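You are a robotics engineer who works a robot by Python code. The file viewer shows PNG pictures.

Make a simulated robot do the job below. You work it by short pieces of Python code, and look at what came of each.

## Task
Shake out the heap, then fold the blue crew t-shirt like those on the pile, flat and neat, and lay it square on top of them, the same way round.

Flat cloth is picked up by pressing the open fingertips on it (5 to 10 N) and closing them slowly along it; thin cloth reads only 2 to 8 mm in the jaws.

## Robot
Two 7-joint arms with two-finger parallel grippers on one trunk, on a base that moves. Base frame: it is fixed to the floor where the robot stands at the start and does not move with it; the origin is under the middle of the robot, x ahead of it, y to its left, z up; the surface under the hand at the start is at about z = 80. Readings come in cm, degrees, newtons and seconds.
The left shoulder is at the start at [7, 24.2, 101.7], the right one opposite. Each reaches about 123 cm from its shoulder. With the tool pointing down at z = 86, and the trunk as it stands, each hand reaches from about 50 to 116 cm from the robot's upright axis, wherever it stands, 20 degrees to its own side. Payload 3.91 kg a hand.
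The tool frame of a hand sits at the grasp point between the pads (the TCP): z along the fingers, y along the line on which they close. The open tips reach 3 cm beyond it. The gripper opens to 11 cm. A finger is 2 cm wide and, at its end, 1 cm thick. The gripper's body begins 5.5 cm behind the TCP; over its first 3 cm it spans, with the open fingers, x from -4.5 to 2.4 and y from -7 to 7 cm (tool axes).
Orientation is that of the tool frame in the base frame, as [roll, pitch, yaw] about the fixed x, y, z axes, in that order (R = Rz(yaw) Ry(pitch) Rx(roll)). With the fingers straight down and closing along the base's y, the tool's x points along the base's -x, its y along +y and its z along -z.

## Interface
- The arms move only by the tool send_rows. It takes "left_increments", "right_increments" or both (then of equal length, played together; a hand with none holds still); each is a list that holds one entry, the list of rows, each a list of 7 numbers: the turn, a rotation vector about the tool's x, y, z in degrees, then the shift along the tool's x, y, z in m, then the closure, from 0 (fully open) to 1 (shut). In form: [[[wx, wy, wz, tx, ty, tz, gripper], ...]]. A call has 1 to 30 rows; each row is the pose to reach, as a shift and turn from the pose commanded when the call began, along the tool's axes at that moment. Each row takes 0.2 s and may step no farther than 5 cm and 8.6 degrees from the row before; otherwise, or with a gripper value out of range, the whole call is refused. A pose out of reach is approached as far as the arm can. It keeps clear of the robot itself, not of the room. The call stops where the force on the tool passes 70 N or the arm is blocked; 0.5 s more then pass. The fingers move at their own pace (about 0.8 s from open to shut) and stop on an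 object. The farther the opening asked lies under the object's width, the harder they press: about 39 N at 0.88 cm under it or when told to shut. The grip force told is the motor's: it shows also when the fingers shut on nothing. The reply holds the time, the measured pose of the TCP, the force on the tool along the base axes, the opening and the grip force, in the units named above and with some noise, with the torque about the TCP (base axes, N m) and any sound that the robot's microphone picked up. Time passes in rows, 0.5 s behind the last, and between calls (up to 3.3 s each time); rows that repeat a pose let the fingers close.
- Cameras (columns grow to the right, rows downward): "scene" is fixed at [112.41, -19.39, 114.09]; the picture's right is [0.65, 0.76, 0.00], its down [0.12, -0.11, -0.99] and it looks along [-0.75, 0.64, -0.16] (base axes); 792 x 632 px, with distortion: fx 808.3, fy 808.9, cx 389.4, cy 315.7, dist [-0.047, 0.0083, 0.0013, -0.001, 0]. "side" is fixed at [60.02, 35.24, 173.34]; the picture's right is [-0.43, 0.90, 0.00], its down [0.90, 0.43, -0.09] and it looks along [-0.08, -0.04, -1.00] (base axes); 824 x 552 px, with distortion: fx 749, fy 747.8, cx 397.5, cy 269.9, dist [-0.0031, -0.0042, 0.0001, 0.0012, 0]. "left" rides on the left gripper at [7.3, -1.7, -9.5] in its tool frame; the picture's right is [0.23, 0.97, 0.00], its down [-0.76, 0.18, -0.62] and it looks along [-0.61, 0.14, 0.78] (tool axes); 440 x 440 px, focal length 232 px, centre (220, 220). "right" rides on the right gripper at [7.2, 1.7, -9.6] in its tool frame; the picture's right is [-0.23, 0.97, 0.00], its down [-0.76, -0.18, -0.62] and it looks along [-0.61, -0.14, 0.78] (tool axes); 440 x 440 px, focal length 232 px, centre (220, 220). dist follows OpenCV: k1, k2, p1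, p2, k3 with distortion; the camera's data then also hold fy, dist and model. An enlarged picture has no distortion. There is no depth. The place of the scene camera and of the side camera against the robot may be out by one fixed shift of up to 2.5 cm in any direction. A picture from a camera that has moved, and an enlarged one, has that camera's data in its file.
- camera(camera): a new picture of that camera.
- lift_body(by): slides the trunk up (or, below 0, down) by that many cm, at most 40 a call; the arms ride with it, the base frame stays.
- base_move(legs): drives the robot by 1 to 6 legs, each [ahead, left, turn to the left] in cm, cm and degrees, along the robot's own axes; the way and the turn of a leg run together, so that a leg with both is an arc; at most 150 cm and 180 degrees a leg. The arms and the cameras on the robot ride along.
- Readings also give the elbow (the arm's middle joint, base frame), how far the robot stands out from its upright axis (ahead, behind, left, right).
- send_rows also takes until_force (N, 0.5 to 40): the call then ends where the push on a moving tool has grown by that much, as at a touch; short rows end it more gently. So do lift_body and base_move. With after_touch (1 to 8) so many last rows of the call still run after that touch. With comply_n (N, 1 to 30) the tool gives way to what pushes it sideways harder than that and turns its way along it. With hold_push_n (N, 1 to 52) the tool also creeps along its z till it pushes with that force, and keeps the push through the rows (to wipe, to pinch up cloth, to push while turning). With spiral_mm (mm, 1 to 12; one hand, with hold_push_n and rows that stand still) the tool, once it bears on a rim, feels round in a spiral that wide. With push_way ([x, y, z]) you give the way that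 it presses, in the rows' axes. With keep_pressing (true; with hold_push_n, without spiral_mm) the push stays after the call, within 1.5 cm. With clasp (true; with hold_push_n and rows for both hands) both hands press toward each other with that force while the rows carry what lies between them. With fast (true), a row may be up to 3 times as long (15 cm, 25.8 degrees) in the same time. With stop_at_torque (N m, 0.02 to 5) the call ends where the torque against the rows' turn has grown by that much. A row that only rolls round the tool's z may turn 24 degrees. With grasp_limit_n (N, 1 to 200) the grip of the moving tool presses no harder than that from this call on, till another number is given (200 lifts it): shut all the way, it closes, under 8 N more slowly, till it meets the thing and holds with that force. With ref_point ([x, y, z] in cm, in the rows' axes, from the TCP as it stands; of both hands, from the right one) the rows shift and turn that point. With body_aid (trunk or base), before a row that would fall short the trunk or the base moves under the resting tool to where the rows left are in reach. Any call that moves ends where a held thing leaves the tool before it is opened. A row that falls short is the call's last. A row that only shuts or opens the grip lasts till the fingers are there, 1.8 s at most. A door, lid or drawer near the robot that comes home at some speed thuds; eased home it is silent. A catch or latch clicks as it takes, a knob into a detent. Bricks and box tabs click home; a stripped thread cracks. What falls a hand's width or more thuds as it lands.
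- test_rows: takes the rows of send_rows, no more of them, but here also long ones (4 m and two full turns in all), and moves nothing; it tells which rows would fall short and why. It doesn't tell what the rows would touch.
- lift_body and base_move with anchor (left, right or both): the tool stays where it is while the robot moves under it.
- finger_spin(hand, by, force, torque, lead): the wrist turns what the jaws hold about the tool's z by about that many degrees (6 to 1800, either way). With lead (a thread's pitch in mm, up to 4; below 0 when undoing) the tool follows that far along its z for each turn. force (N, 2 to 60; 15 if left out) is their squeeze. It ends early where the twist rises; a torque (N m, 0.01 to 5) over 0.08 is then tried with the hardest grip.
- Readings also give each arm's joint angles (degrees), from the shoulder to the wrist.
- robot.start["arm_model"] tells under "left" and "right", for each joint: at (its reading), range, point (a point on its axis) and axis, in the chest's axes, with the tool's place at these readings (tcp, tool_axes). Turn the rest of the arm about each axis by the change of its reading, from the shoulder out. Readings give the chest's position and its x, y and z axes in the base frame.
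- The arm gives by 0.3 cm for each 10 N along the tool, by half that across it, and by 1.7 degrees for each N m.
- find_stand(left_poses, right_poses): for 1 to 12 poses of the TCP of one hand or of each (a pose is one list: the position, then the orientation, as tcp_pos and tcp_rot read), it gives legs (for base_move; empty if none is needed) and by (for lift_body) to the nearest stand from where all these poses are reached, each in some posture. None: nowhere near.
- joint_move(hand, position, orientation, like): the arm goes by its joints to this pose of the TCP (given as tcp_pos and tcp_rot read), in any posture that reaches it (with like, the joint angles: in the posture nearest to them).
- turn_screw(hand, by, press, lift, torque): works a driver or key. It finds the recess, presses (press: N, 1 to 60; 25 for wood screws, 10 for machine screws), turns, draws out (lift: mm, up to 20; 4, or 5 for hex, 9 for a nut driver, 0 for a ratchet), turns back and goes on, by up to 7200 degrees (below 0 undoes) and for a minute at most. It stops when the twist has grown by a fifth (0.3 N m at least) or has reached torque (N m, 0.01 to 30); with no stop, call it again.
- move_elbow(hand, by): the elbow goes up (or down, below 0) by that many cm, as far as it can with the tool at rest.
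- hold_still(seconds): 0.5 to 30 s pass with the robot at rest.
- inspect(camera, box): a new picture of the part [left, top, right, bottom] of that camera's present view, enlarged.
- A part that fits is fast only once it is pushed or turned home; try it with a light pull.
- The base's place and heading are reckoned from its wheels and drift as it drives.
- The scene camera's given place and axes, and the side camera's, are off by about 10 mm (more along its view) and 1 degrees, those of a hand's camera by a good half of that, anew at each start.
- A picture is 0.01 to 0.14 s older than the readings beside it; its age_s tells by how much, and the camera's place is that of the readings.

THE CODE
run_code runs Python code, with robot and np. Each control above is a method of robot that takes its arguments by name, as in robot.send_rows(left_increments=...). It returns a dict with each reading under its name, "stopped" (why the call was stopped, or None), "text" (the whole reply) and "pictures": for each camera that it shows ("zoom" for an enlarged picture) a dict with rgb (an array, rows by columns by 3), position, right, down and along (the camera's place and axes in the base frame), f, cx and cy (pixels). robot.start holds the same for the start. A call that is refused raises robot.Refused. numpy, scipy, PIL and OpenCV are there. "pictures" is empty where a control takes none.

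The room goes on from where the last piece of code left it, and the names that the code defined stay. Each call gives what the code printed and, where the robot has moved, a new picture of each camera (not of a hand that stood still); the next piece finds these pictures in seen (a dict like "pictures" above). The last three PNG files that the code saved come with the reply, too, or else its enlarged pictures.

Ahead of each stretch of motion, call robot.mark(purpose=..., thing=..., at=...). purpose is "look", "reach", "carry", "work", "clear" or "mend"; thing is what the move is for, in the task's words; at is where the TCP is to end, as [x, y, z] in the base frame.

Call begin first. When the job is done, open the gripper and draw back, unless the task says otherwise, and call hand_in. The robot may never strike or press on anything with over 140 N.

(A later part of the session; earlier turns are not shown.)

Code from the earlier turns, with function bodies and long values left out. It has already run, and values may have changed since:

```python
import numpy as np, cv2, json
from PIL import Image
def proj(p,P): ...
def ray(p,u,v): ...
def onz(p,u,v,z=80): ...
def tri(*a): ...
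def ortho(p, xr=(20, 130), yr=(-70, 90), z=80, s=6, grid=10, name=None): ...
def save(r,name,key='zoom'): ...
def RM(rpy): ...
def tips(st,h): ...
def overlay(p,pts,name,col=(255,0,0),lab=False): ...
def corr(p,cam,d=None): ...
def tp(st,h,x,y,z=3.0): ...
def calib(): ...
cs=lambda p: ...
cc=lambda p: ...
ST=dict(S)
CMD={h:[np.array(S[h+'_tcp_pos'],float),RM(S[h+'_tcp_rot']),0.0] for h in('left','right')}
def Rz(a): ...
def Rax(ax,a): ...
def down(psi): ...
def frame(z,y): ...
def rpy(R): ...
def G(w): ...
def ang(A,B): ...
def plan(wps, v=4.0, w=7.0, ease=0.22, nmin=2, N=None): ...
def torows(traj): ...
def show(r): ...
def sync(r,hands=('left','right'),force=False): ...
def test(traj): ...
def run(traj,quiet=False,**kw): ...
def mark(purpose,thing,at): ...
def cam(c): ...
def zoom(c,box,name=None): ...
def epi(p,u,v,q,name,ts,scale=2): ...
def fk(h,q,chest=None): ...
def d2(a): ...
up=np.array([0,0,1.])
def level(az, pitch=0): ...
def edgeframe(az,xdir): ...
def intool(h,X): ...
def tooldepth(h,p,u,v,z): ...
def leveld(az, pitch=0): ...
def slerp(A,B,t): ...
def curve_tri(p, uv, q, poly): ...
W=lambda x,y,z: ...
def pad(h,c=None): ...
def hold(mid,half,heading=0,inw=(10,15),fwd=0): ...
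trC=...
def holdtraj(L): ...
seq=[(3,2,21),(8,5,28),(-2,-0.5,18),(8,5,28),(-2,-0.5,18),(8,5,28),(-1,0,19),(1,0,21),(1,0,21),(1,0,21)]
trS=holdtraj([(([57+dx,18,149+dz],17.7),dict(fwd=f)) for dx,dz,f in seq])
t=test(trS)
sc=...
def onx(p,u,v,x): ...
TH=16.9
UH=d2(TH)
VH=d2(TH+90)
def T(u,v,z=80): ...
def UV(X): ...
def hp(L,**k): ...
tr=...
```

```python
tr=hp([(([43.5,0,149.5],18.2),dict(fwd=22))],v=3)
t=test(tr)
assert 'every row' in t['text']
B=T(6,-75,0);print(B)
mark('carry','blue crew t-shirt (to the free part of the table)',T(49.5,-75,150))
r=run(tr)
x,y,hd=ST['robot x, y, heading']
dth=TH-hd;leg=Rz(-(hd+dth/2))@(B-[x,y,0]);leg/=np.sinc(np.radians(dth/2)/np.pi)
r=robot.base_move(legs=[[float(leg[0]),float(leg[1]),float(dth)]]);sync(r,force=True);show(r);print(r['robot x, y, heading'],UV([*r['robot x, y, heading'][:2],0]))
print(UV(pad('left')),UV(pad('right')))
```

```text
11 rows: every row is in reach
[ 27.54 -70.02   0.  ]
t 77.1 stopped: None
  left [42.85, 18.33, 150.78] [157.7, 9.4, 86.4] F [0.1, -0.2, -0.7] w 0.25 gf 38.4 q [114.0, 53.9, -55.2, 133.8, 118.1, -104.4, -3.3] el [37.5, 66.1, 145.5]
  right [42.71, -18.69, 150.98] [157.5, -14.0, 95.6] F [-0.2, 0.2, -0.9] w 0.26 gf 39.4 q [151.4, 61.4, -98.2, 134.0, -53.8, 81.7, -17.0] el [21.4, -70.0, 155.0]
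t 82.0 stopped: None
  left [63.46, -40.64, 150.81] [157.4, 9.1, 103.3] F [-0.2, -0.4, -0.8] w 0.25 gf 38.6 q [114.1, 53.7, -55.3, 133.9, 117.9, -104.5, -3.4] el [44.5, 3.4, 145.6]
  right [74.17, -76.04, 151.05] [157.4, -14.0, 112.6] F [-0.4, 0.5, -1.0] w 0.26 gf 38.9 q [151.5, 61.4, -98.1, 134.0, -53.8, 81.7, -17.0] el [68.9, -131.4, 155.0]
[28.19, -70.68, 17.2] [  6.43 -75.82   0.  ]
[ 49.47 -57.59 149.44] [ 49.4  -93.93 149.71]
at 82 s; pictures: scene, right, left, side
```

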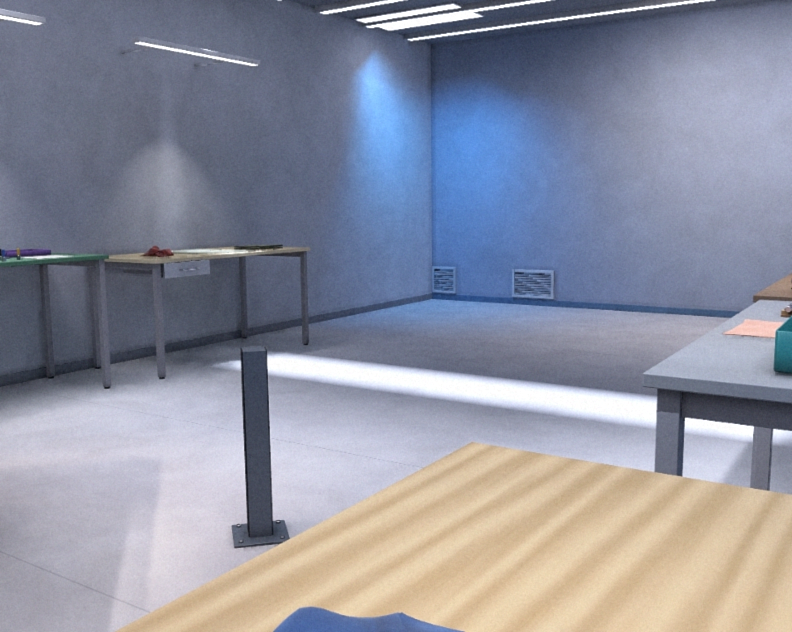

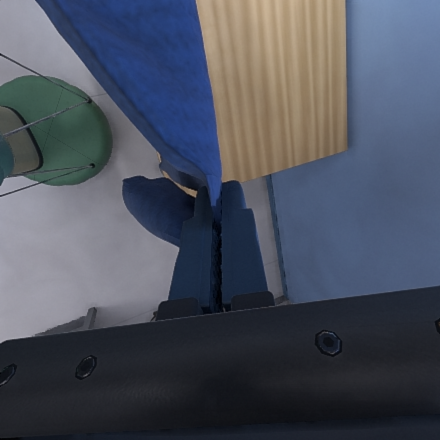

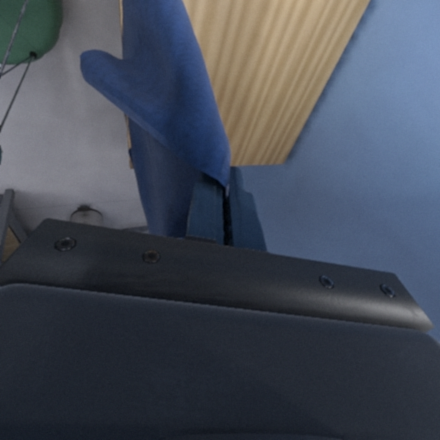

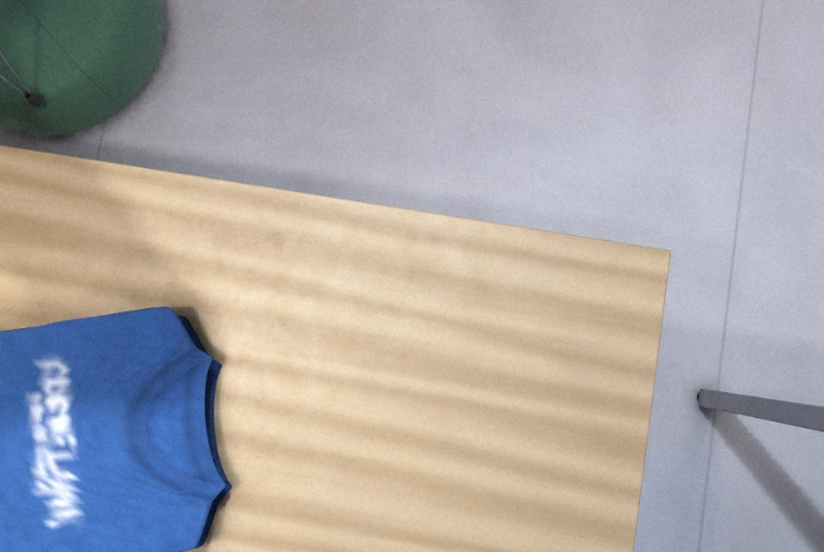

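```python
def orthoT(p,ur=(40,135),vr=(-125,-25),z=80,s=8,grid=10,name=None):
    H=int((ur[1]-ur[0])*s);W=int((vr[1]-vr[0])*s)
    U,V=np.meshgrid(ur[1]-np.arange(H)/s,vr[1]-np.arange(W)/s,indexing='ij')
    P=U.reshape(-1,1)*UH+V.reshape(-1,1)*VH+z*up
    uv=proj(p,P).astype(np.float32)
    im=np.ascontiguousarray(cv2.remap(np.ascontiguousarray(p['rgb']),uv[:,0].reshape(H,W),uv[:,1].reshape(H,W),cv2.INTER_CUBIC))
    if grid: im=gridT(im,ur,vr,s,grid)
    if name: Image.fromarray(im).save(name)
    return im
def gridT(im,ur,vr,s,grid):
    H,W=im.shape[:2];ov=im.copy();im=im.copy()
    for x in range(int(np.ceil(ur[0]/grid)*grid),int(ur[1])+1,grid):
        r=int(round((ur[1]-x)*s));cv2.line(ov,(0,r),(W,r),(255,255,0),1)
        for i in(im,ov):cv2.putText(i,str(x),(2,r-2),0,0.4,(255,0,0),1)
    for y in range(int(np.ceil(vr[0]/grid)*grid),int(vr[1])+1,grid):
        c=int(round((vr[1]-y)*s));cv2.line(ov,(c,0),(c,H),(255,255,0),1)
        for i in(im,ov):cv2.putText(i,str(y),(c+2,12),0,0.4,(255,0,0),1)
    return cv2.addWeighted(im,0.72,ov,0.28,0)
fl=cam('left');fr=cam('right')
orthoT(fl,name='a.png');orthoT(fr,name='b.png')
a2=zoom('right',[110,120,250,260],'c.png')
print(UV(onz(fr,348,150)),UV(onz(fl,284,164)),UV(onz(fr,160,155)),UV(onz(fl,133,168)))
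```

```text
[ 126.8  -112.08   80.  ] [ 124.97 -111.59   80.  ] [ 51.31 -94.99  80.  ] [  50.63 -111.16   80.  ]
at 85 s; pictures: a.png, b.png, c.png
```

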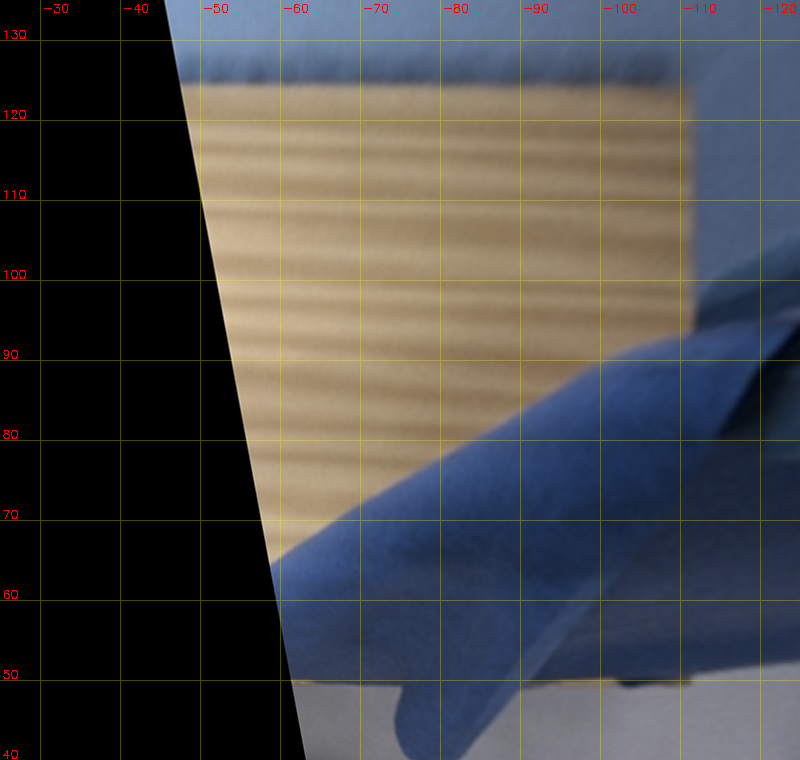

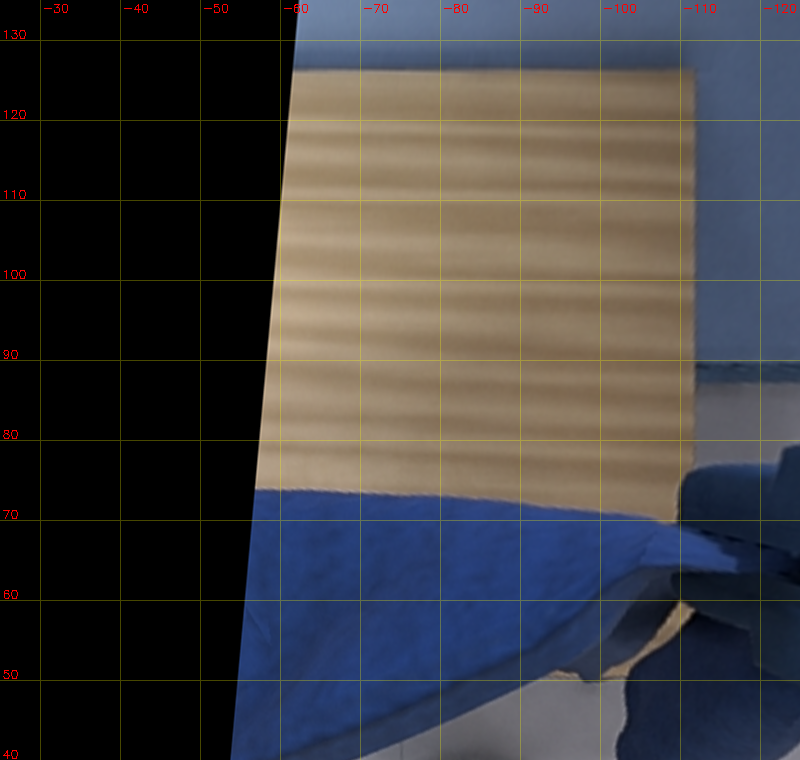

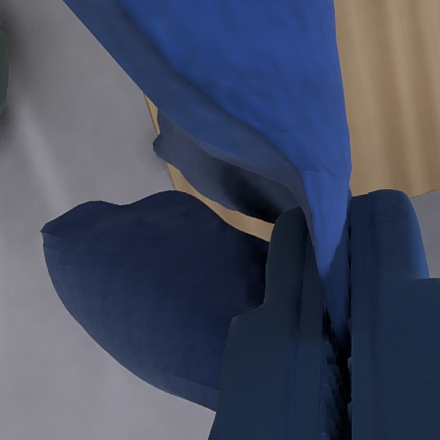

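```python
V0=-75.5
def hT(u,z,half=18.2,v=None,**k): return (T(u,V0 if v is None else v,z),half),dict(heading=TH,**k)
mark('work','lay the blue crew t-shirt flat, print down',T(111.5,V0,84))
tr=hp([hT(46.2,149,fwd=20)],v=1.5)
t=test(tr);assert 'every row' in t['text']
r=run(tr,quiet=True)
r=robot.lift_body(by=-16);sync(r,force=True);show(r)
m2=cam('left');m3=cam('right')
tr=hp([hT(52,124,fwd=14),hT(64,107,fwd=4),hT(80,94,fwd=-8,inw=(7,10)),hT(98,89,fwd=-12,inw=(4,6))],v=3.5)
t=test(tr)
tr2=hp([hT(52,124,fwd=14),hT(64,107,fwd=4),hT(80,94,fwd=-8,inw=(7,10)),hT(98,89,fwd=-12,inw=(4,6)),hT(111,82.5,fwd=0,inw=(0,0))],v=3.5)
t2=test(tr2)
```

```text
3 rows: every row is in reach
t 88.2 stopped: None
  left [60.26, -41.43, 134.44] [159.5, 9.3, 103.5] F [0.3, -0.6, -0.7] w 0.25 gf 38.7 q [115.2, 54.5, -54.0, 135.8, 122.7, -104.3, -0.7] el [43.5, 3.6, 130.1]
  right [71.12, -76.86, 134.4] [159.5, -14.2, 111.9] F [-0.2, 0.3, -0.9] w 0.26 gf 38.8 q [151.0, 62.0, -95.2, 136.1, -50.7, 82.9, -14.0] el [68.8, -131.8, 138.6]
27 rows: every row is in reach
32 rows: every row is in reach
at 89 s; pictures: scene, right, left, side
```

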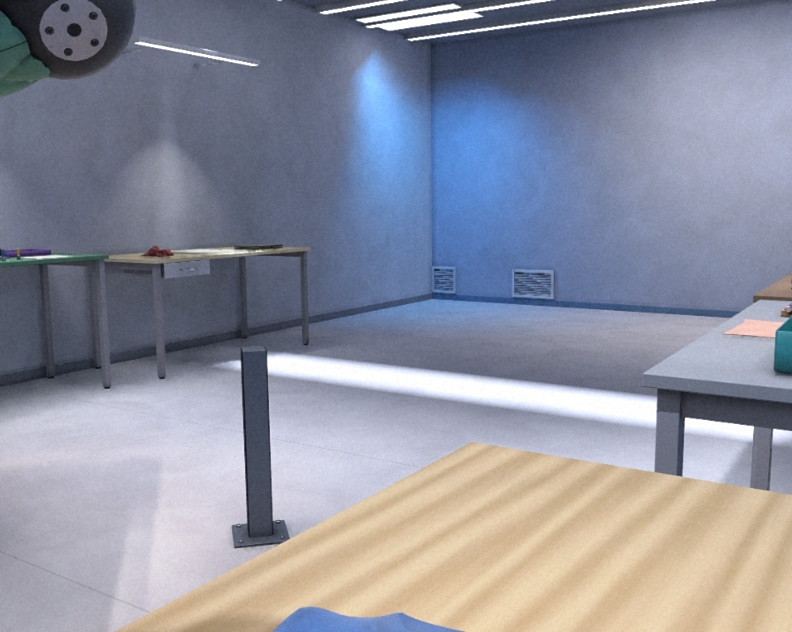

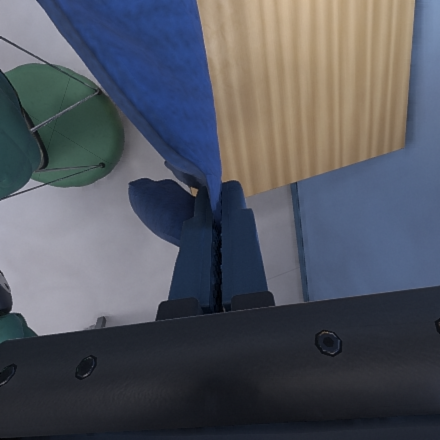

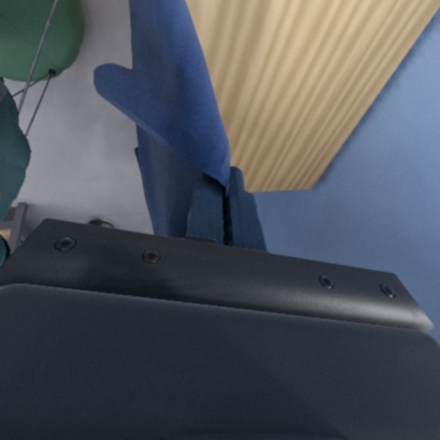

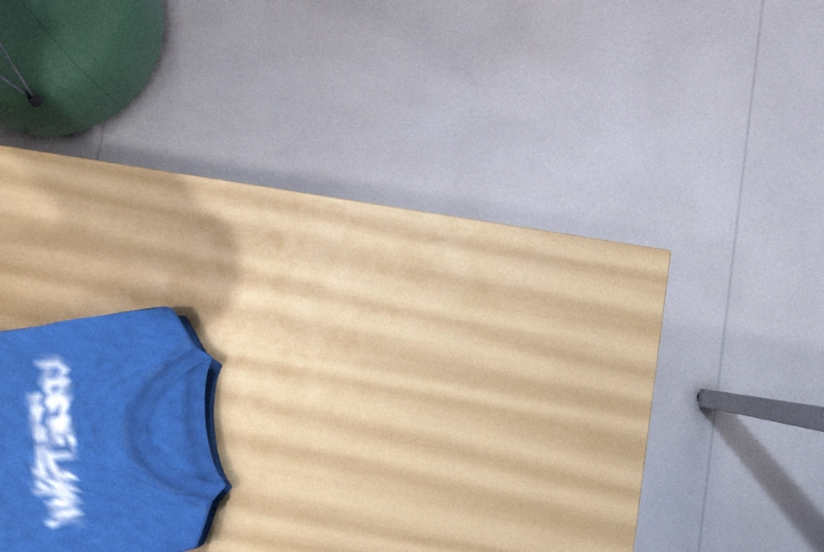

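```python
r=run(tr)
fl=cam('left');fr=cam('right')
orthoT(fl,name='a.png');orthoT(fr,name='b.png')
```

```text
t 96.5 stopped: None
  left [110.72, -26.21, 90.2] [-168.0, 4.1, 107.5] F [-0.6, -0.5, -0.7] w 0.25 gf 39.1 q [82.4, 31.6, -80.8, 73.1, 92.9, -98.8, -48.2] el [65.7, -7.5, 107.8]
  right [121.55, -61.04, 90.51] [-168.0, -6.0, 106.0] F [-0.5, 0.5, -0.4] w 0.25 gf 38.8 q [102.3, 29.3, -116.1, 72.9, -61.4, 79.7, -53.4] el [94.5, -100.3, 122.5]
at 97 s; pictures: scene, right, left, side, a.png, b.png
```

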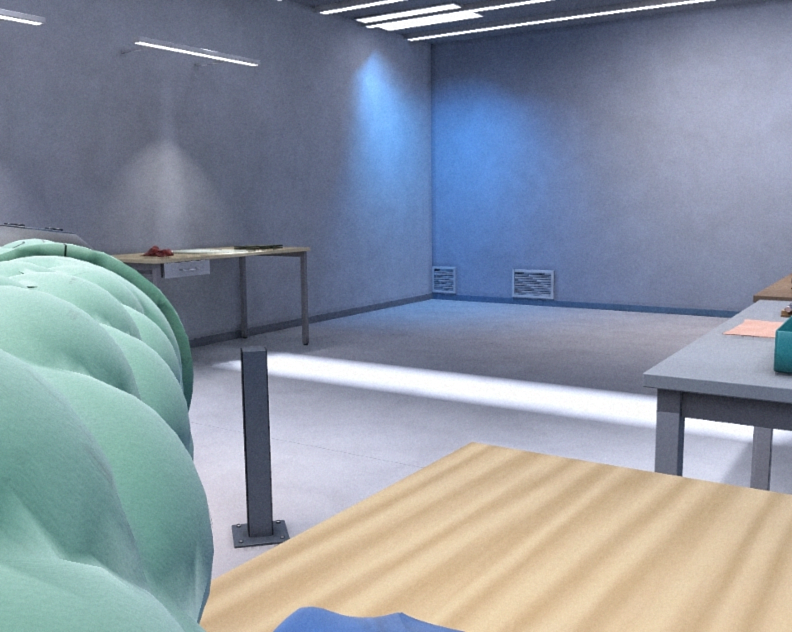

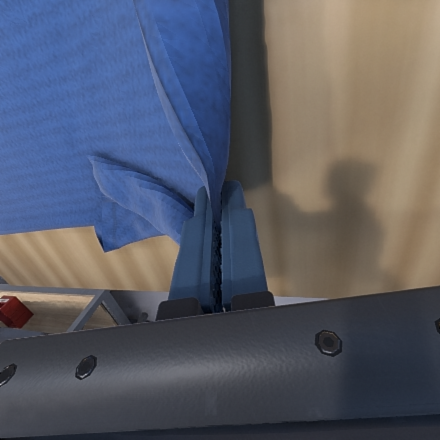

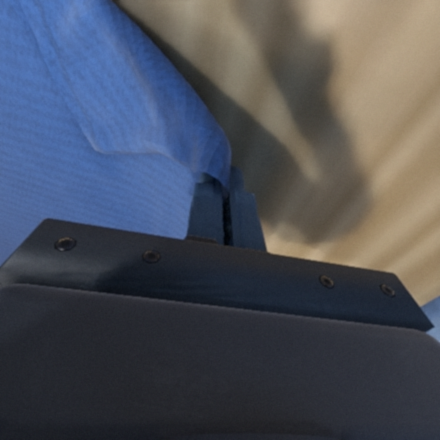

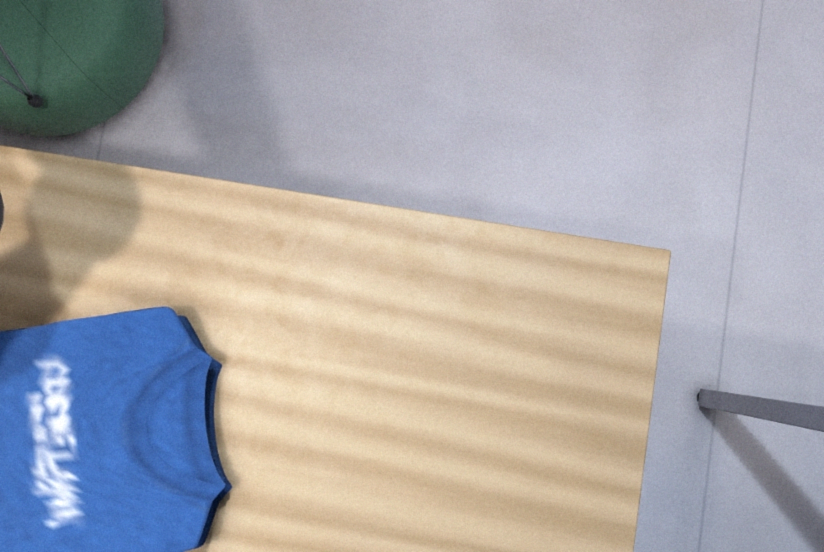

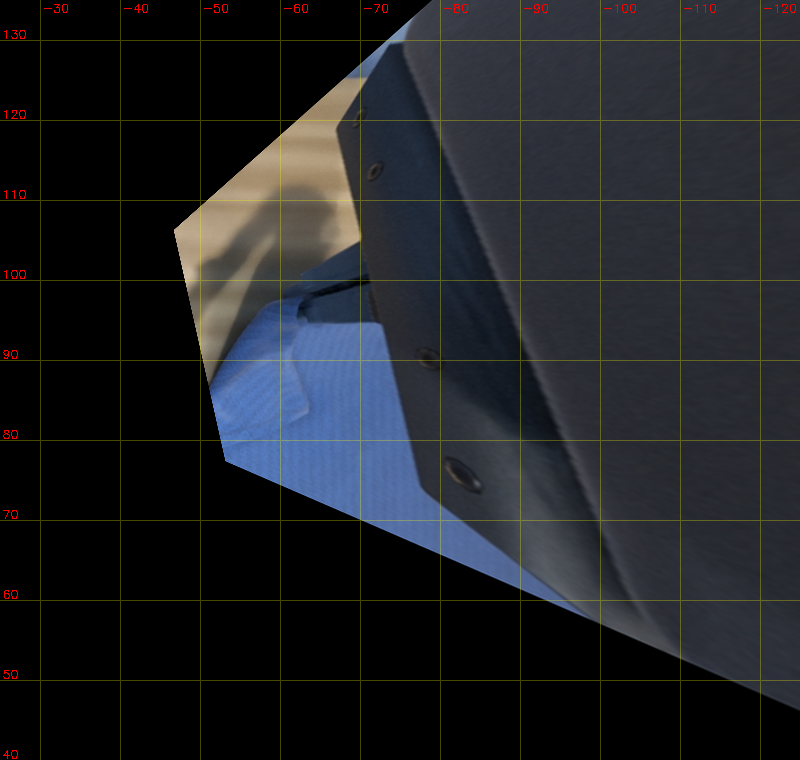

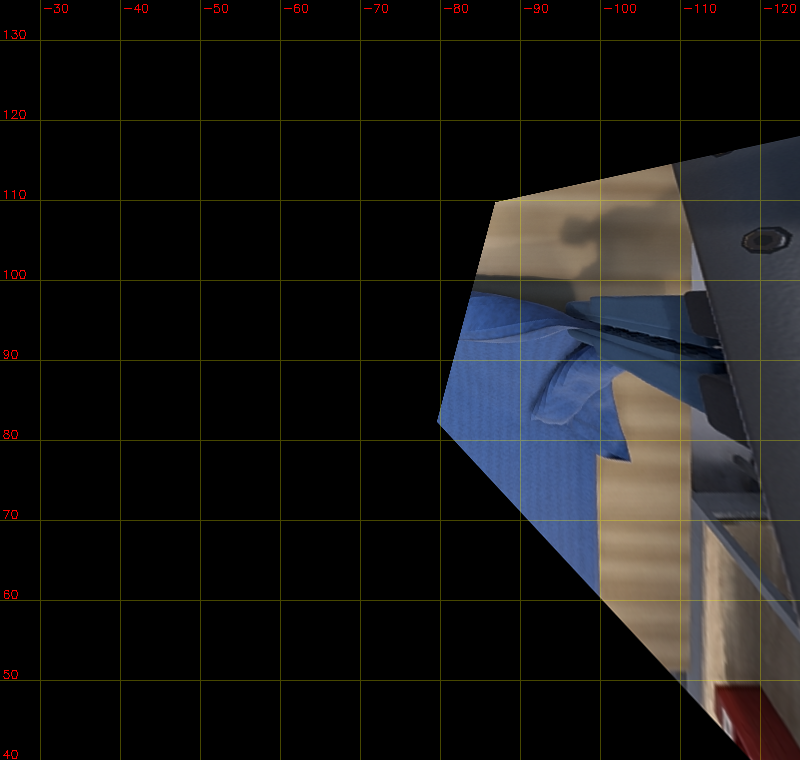

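```python
a1=zoom('right',[40,0,300,260],'a.png');a2=zoom('left',[0,0,260,260],'b.png')
for u,z,f in[(98,89,-25),(98,89,-35),(98,89,-45),(96,89,-55)]:
    print(u,z,f);test(hp([hT(u,z,fwd=f,inw=(4,6))],w=5))
for h in('left','right'):
    P,Tt,pts=fk(h,ST[h+'_joint angles']);print(h,[UV(x) for x in pts[[1,3,5]]])
```

```text
98 89 -25
4 rows: every row is in reach
98 89 -35
6 rows: every row is in reach
98 89 -45
9 rows: every row is in reach
96 89 -55
12 rows: every row is in reach
left [array([ 13.71, -51.89, 113.66]), array([ 61.26, -26.53, 107.76]), array([101.52, -56.21, 109.64])]
right [array([  13.84, -100.39,  113.51]), array([  61.98, -123.83,  122.  ]), array([101.76, -96.09, 109.6 ])]
at 98 s; pictures: scene, side, a.png, b.png
```

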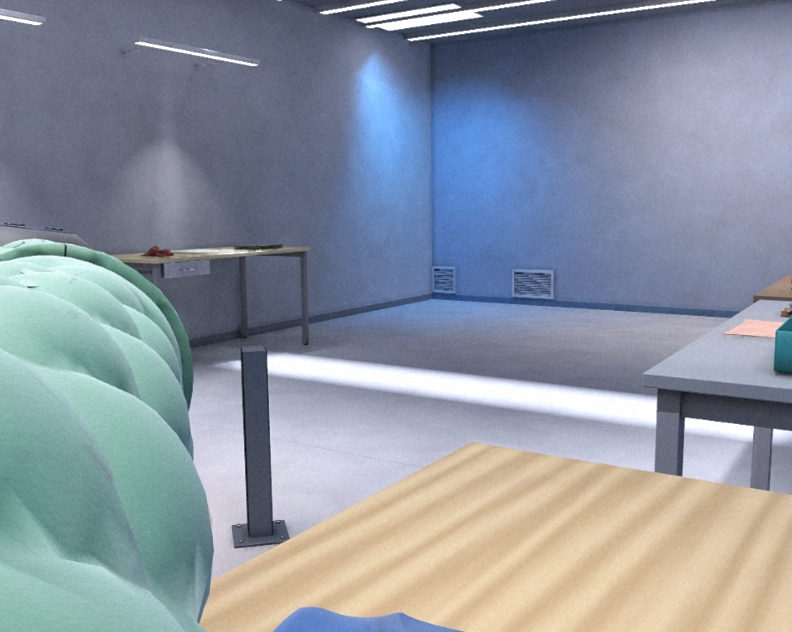

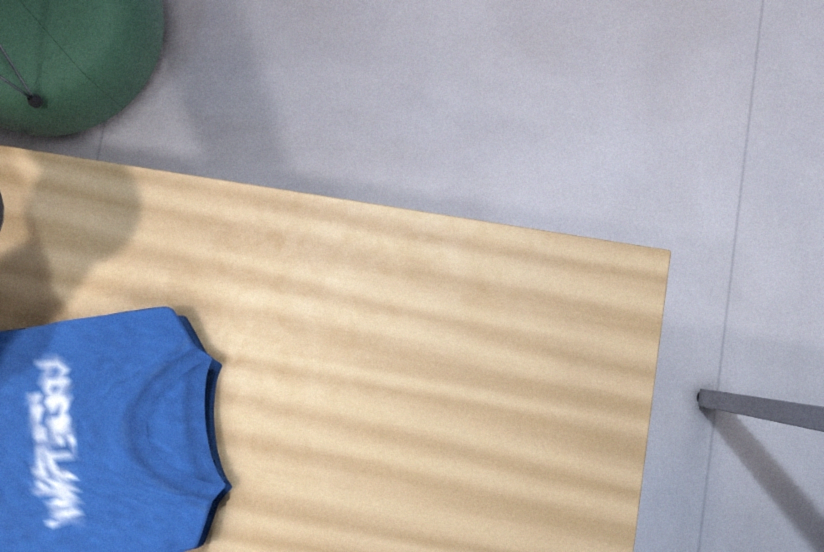

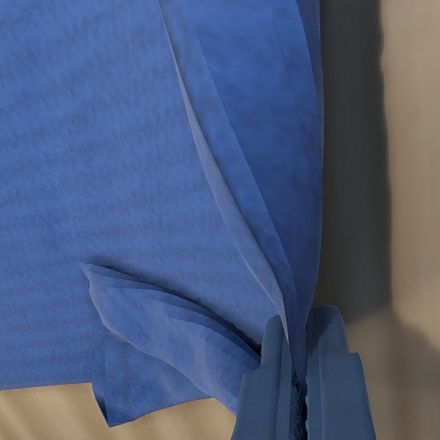

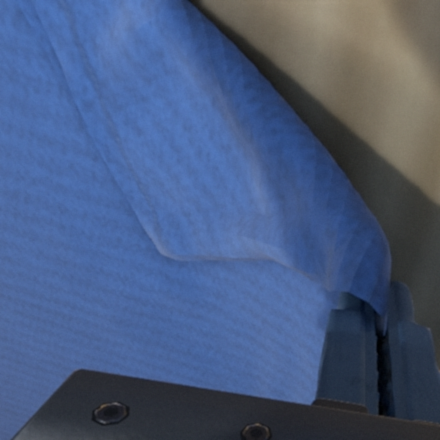

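```python
tr=hp([hT(98.3,89,fwd=-58,inw=(4,6))],w=6)
t=test(tr);assert 'every row' in t['text']
r=run(tr)
fl=cam('left');fr=cam('right')
```

```text
10 rows: left hand would fall short: row 8, 9, 10 (row 8: joint 3, 6 at its end (1 is at the shoulder); short by 0.3 cm and 3.0 degrees; no clear posture reaches the last pose from here; it does with the base 10.0 cm ahead and 0.0 to the left; it does with the tool turned by [10.0, -28.0, 1.0] degrees about the base axes; with body_aid the robot looks for a place from which the rows are in reach)
right hand would fall short: row 9, 10 (row 9: joint 3, 6 at its end (1 is at the shoulder); short by 0.4 cm and 7.0 degrees; no clear posture reaches the last pose from here; it does with the base 10.0 cm ahead and 0.0 to the left; it does with the tool turned by [15.0, -17.0, -19.0] degrees about the base axes; with body_aid the robot looks for a place from which the rows are in reach)
Traceback (most recent call last):
  File "code43", line 3, in <module>
    t=test(tr);assert 'every row' in t['text']
                      ^^^^^^^^^^^^^^^^^^^^^^^^
AssertionError
at 98 s; pictures: scene, side
```

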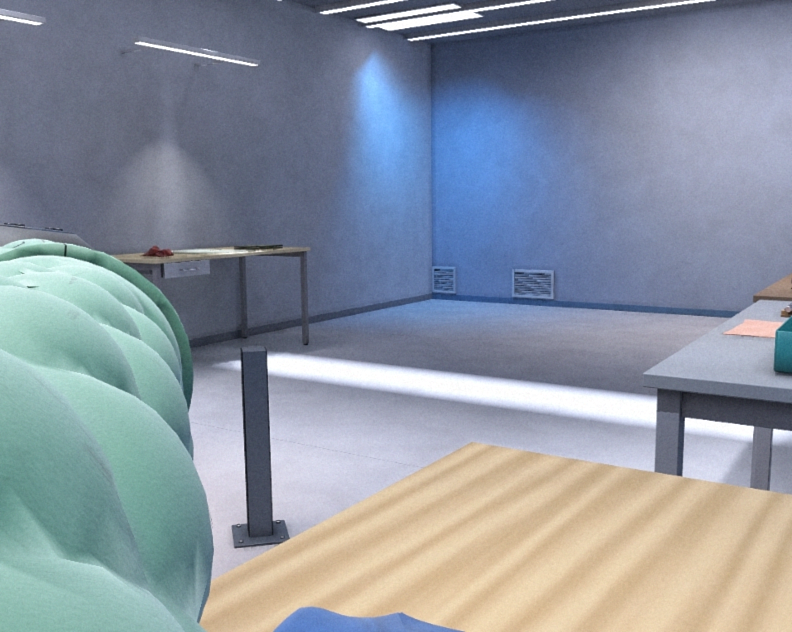

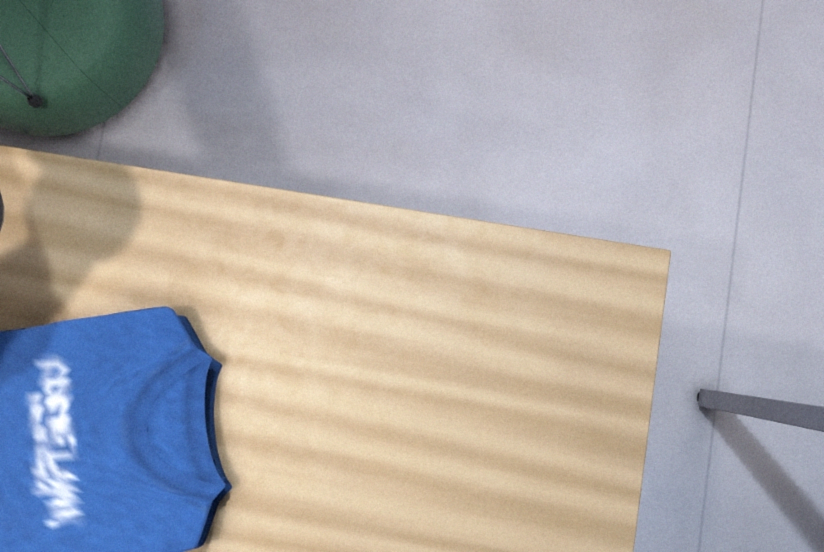

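```python
tr=hp([hT(97.5,88.5,fwd=-50,inw=(4,6))],w=6)
t=test(tr);assert 'every row' in t['text']
r=run(tr)
fl=cam('left');fr=cam('right')
```

```text
9 rows: every row is in reach
t 100.5 stopped: None
  left [111.12, -26.12, 89.35] [-129.9, 2.5, 109.6] F [-0.4, -0.3, 0.1] w 0.25 gf 38.9 q [100.5, 9.3, -144.8, 42.9, 157.5, -112.5, -71.8] el [76.6, -23.5, 120.5]
  right [121.85, -60.85, 89.69] [-130.0, -3.9, 102.8] F [0.1, 0.5, -0.1] w 0.25 gf 39.7 q [99.1, 11.8, -137.5, 43.2, -26.3, 112.8, -68.2] el [95.1, -84.5, 119.5]
at 101 s; pictures: scene, right, left, side
```

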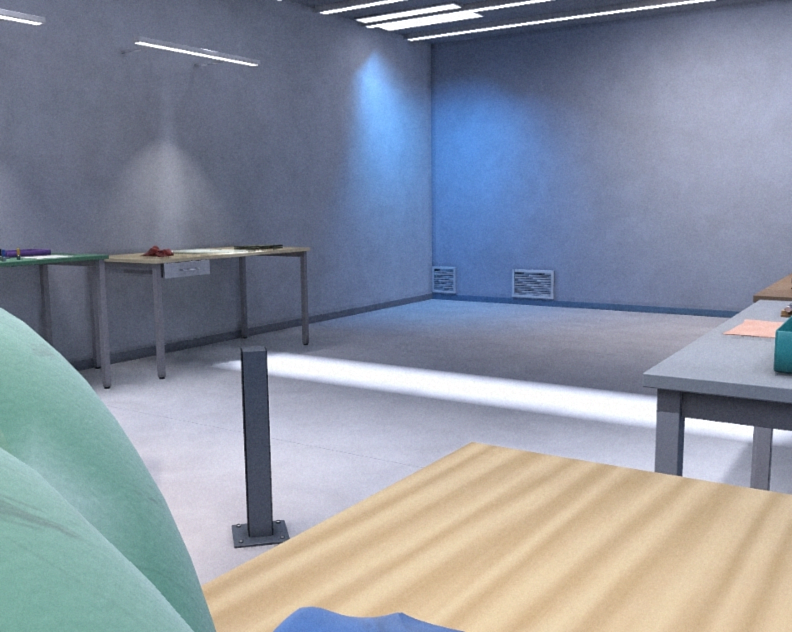

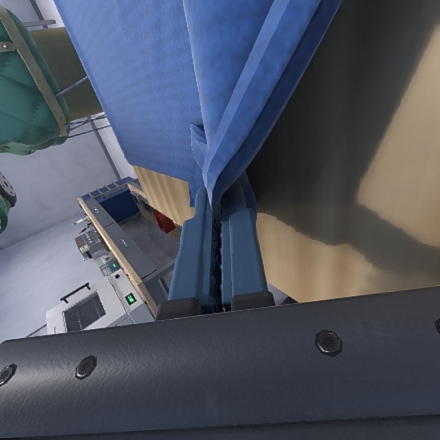

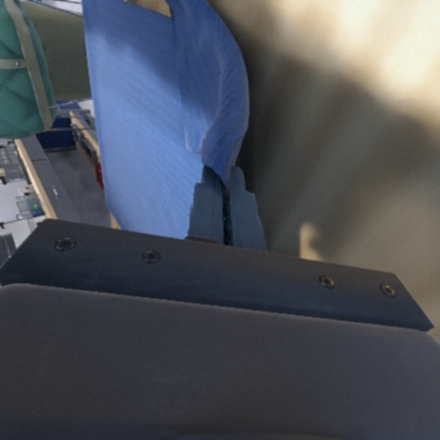

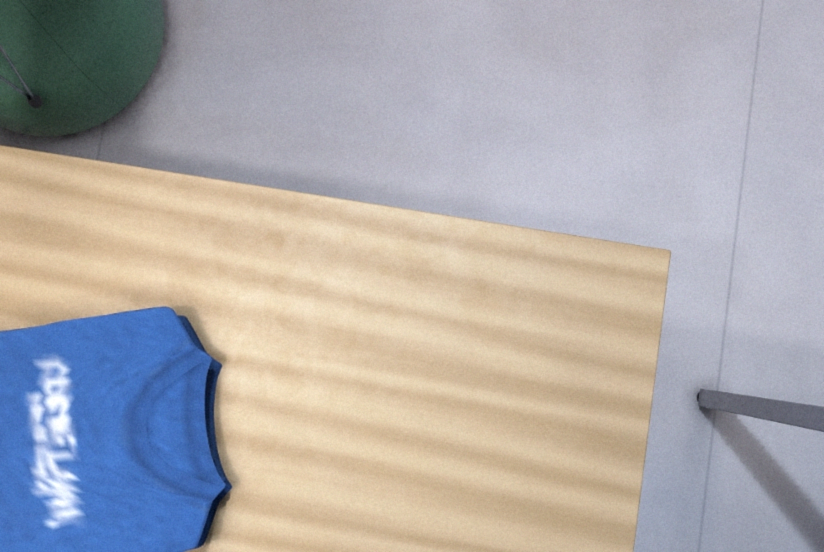

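```python
for f in(-14,-10,-6):
    tr=hp([hT(105,87.5,fwd=-28,inw=(3,4)),hT(110.5,85,fwd=f-2,inw=(0,0)),hT(112,83.2,fwd=f,inw=(0,0))],v=2.5,w=5)
    t=test(tr)
    if 'every row' in t['text']: break
assert 'every row' in t['text']
r=run(tr)
fl=cam('left');fr=cam('right')
orthoT(fl,name='a.png');orthoT(fr,name='b.png')
```

```text
11 rows: left hand would fall short: row 11 (row 11: the arm is stretched; short by 0.6 cm and 0.0 degrees; the last pose is in reach with the trunk moved by -5.0 cm; with body_aid the robot looks for a place from which the rows are in reach)
12 rows: every row is in reach
t 105.1 stopped: None
  left [124.05, -22.32, 84.37] [-169.5, 0.1, 106.8] F [-0.2, -0.2, 0.0] w 0.25 gf 38.7 q [93.7, 10.1, -123.2, 33.5, 122.9, -85.1, -72.2] el [77.1, -23.6, 115.0]
  right [134.76, -56.83, 84.85] [-170.0, 0.2, 107.3] F [-0.3, 0.3, 0.2] w 0.25 gf 39.5 q [94.5, 9.8, -124.9, 33.9, -55.7, 84.4, -72.1] el [95.01, -82.1, 115.6]
at 105 s; pictures: scene, right, left, side, a.png, b.png
```

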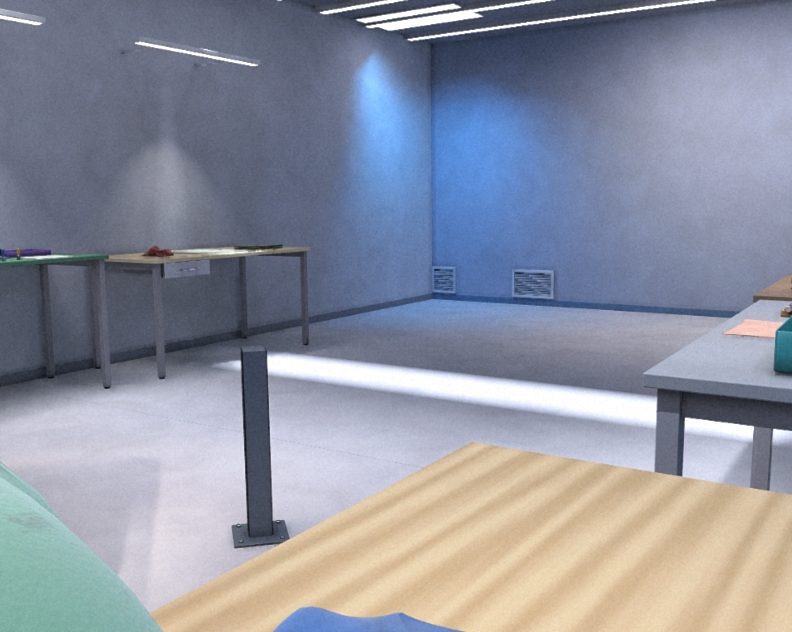

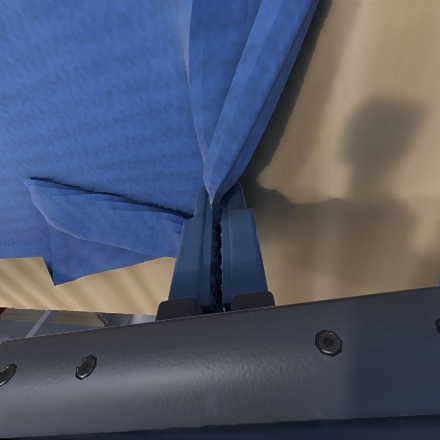

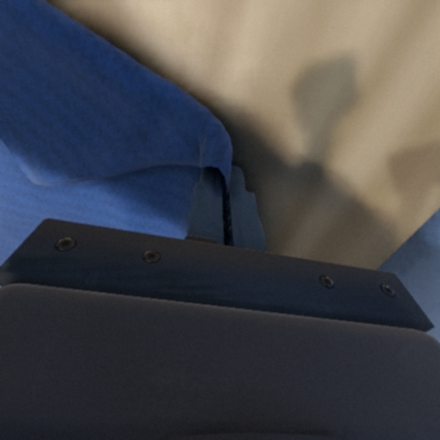

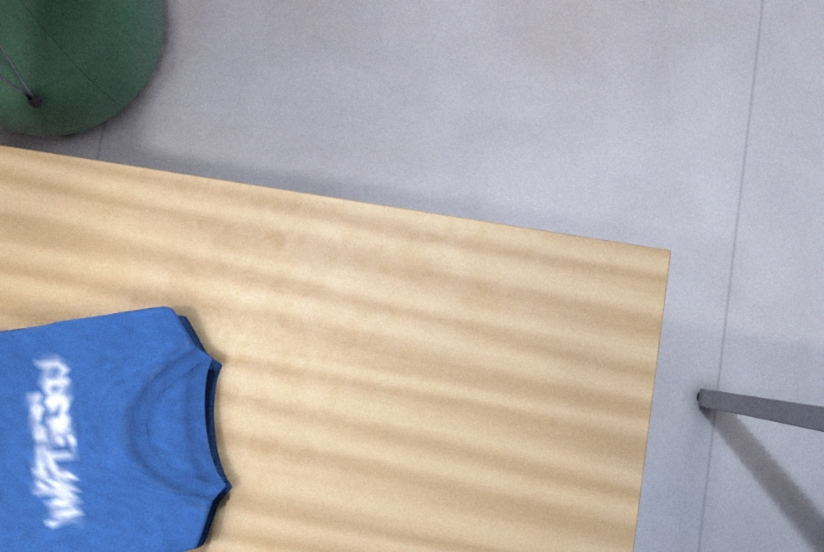

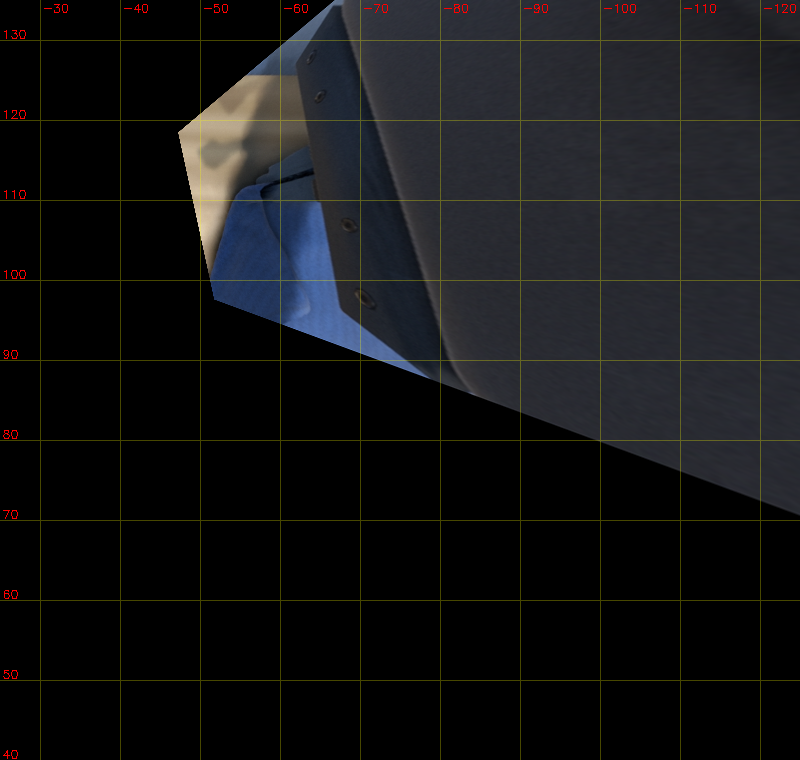

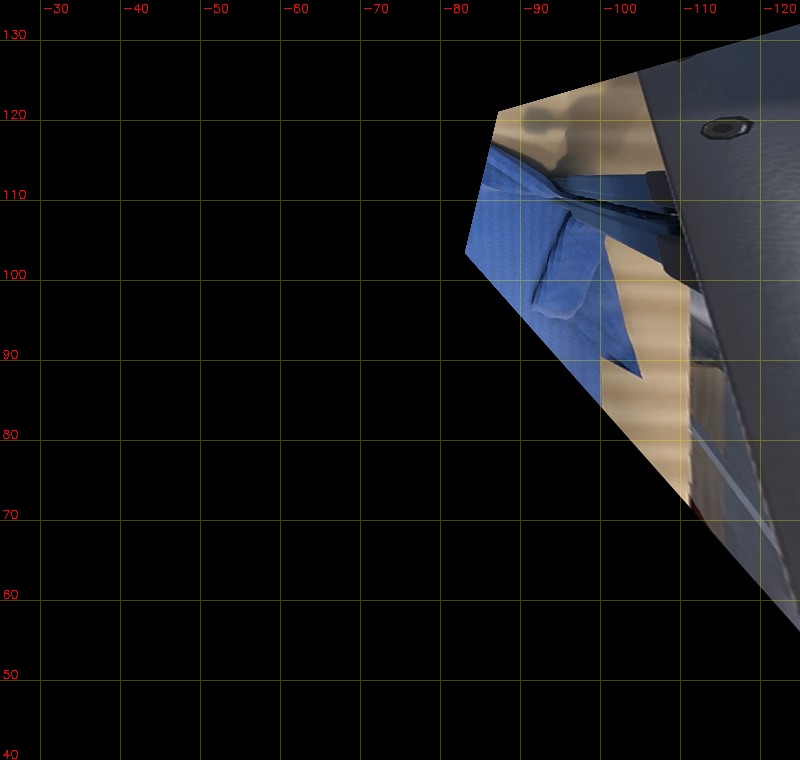

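```python
mark('clear','blue crew t-shirt',T(88,-48,122))
L0,R0=CMD['left'],CMD['right']
r=run({'left':[(L0[0],L0[1],G(3.5))],'right':[(R0[0],R0[1],G(3.5))]},quiet=True)
Dv=down(TH-90);Du=down(TH)
tr=plan({'left':[(T(111,-57.3,91),Rax(VH,6)@Dv,G(3.5)),(T(100,-52,110),Dv,G(5)),(T(86,-46,122),Dv,G(5))],
         'right':[(T(111,-93.7,91),Rax(VH,6)@Dv,G(3.5)),(T(90,-88,112),down(TH-55),G(5)),(T(60,-78,122),Du,G(5))]},v=4,w=7)
t=test(tr);assert 'every row' in t['text']
r=run(tr)
fl=cam('left');fr=cam('right')
orthoT(fl,name='a.png',z=80.5);orthoT(fr,name='b.png',z=80.5)
```

```text
23 rows: every row is in reach
t 116.1 stopped: None
  left [95.8, -19.07, 121.74] [-179.8, 0.1, 106.7] F [0.0, -0.1, -0.4] w 5.05 gf 0.1 q [133.4, 43.3, -122.8, 92.7, 119.8, -88.5, -50.2] el [47.5, -3.0, 140.8]
  right [80.13, -57.12, 121.91] [-179.8, 0.4, -162.8] F [-0.3, 0.5, -0.2] w 5.05 gf 0.2 q [133.0, 33.6, -102.9, 121.2, -54.3, 83.1, -98.8] el [83.1, -107.4, 145.2]
at 116 s; pictures: scene, right, left, side, a.png, b.png
```

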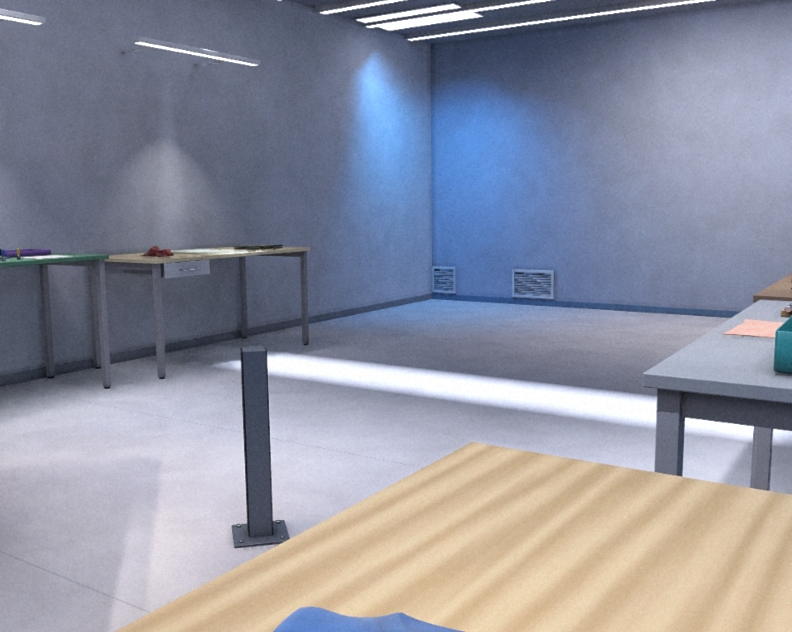

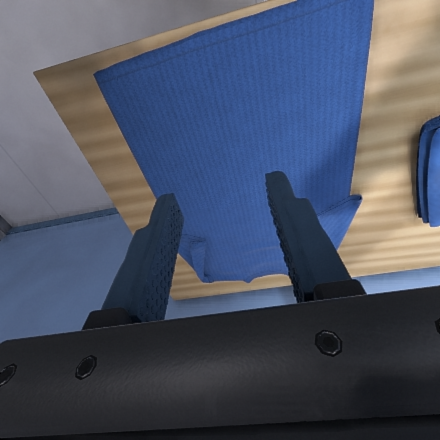

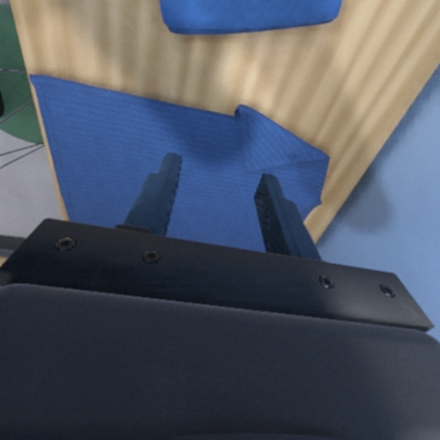

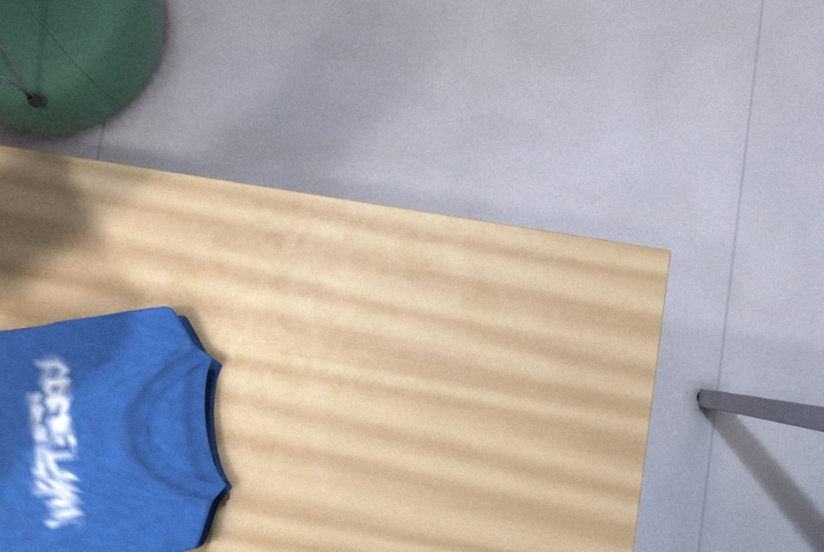

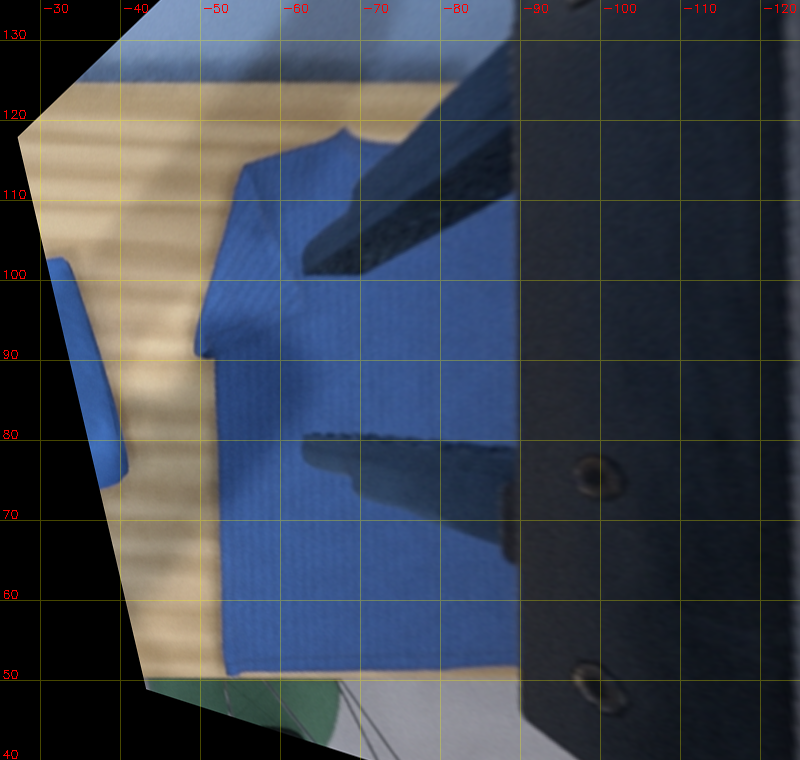

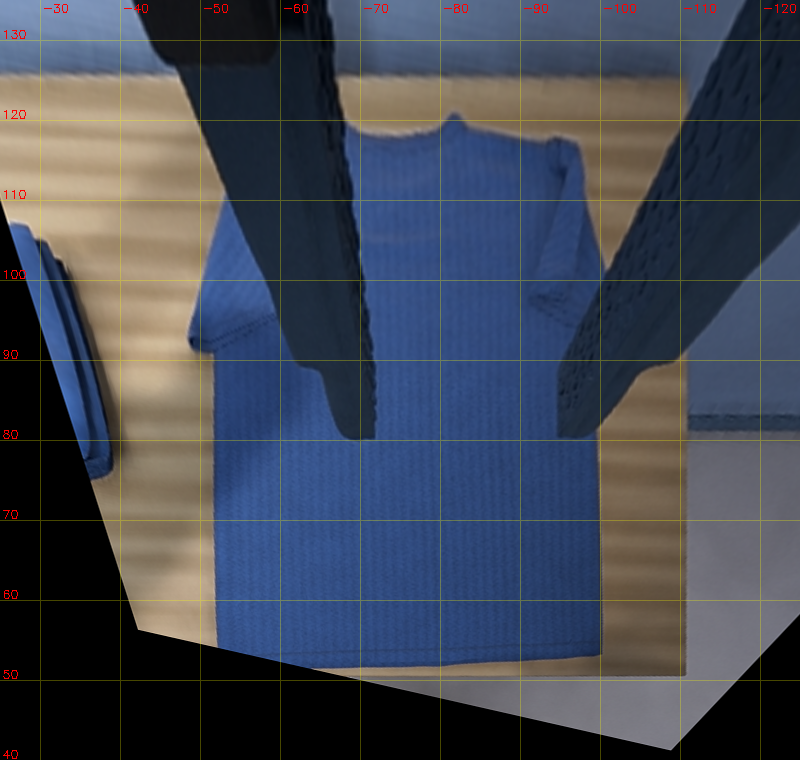

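```python
zl=zoom('left',[215,85,345,215],'a.png')
zr=zoom('right',[150,205,250,305],'b.png')
zp=zoom('right',[330,110,440,240],'c.png')
```

```text
at 116 s; pictures: a.png, b.png, c.png
```

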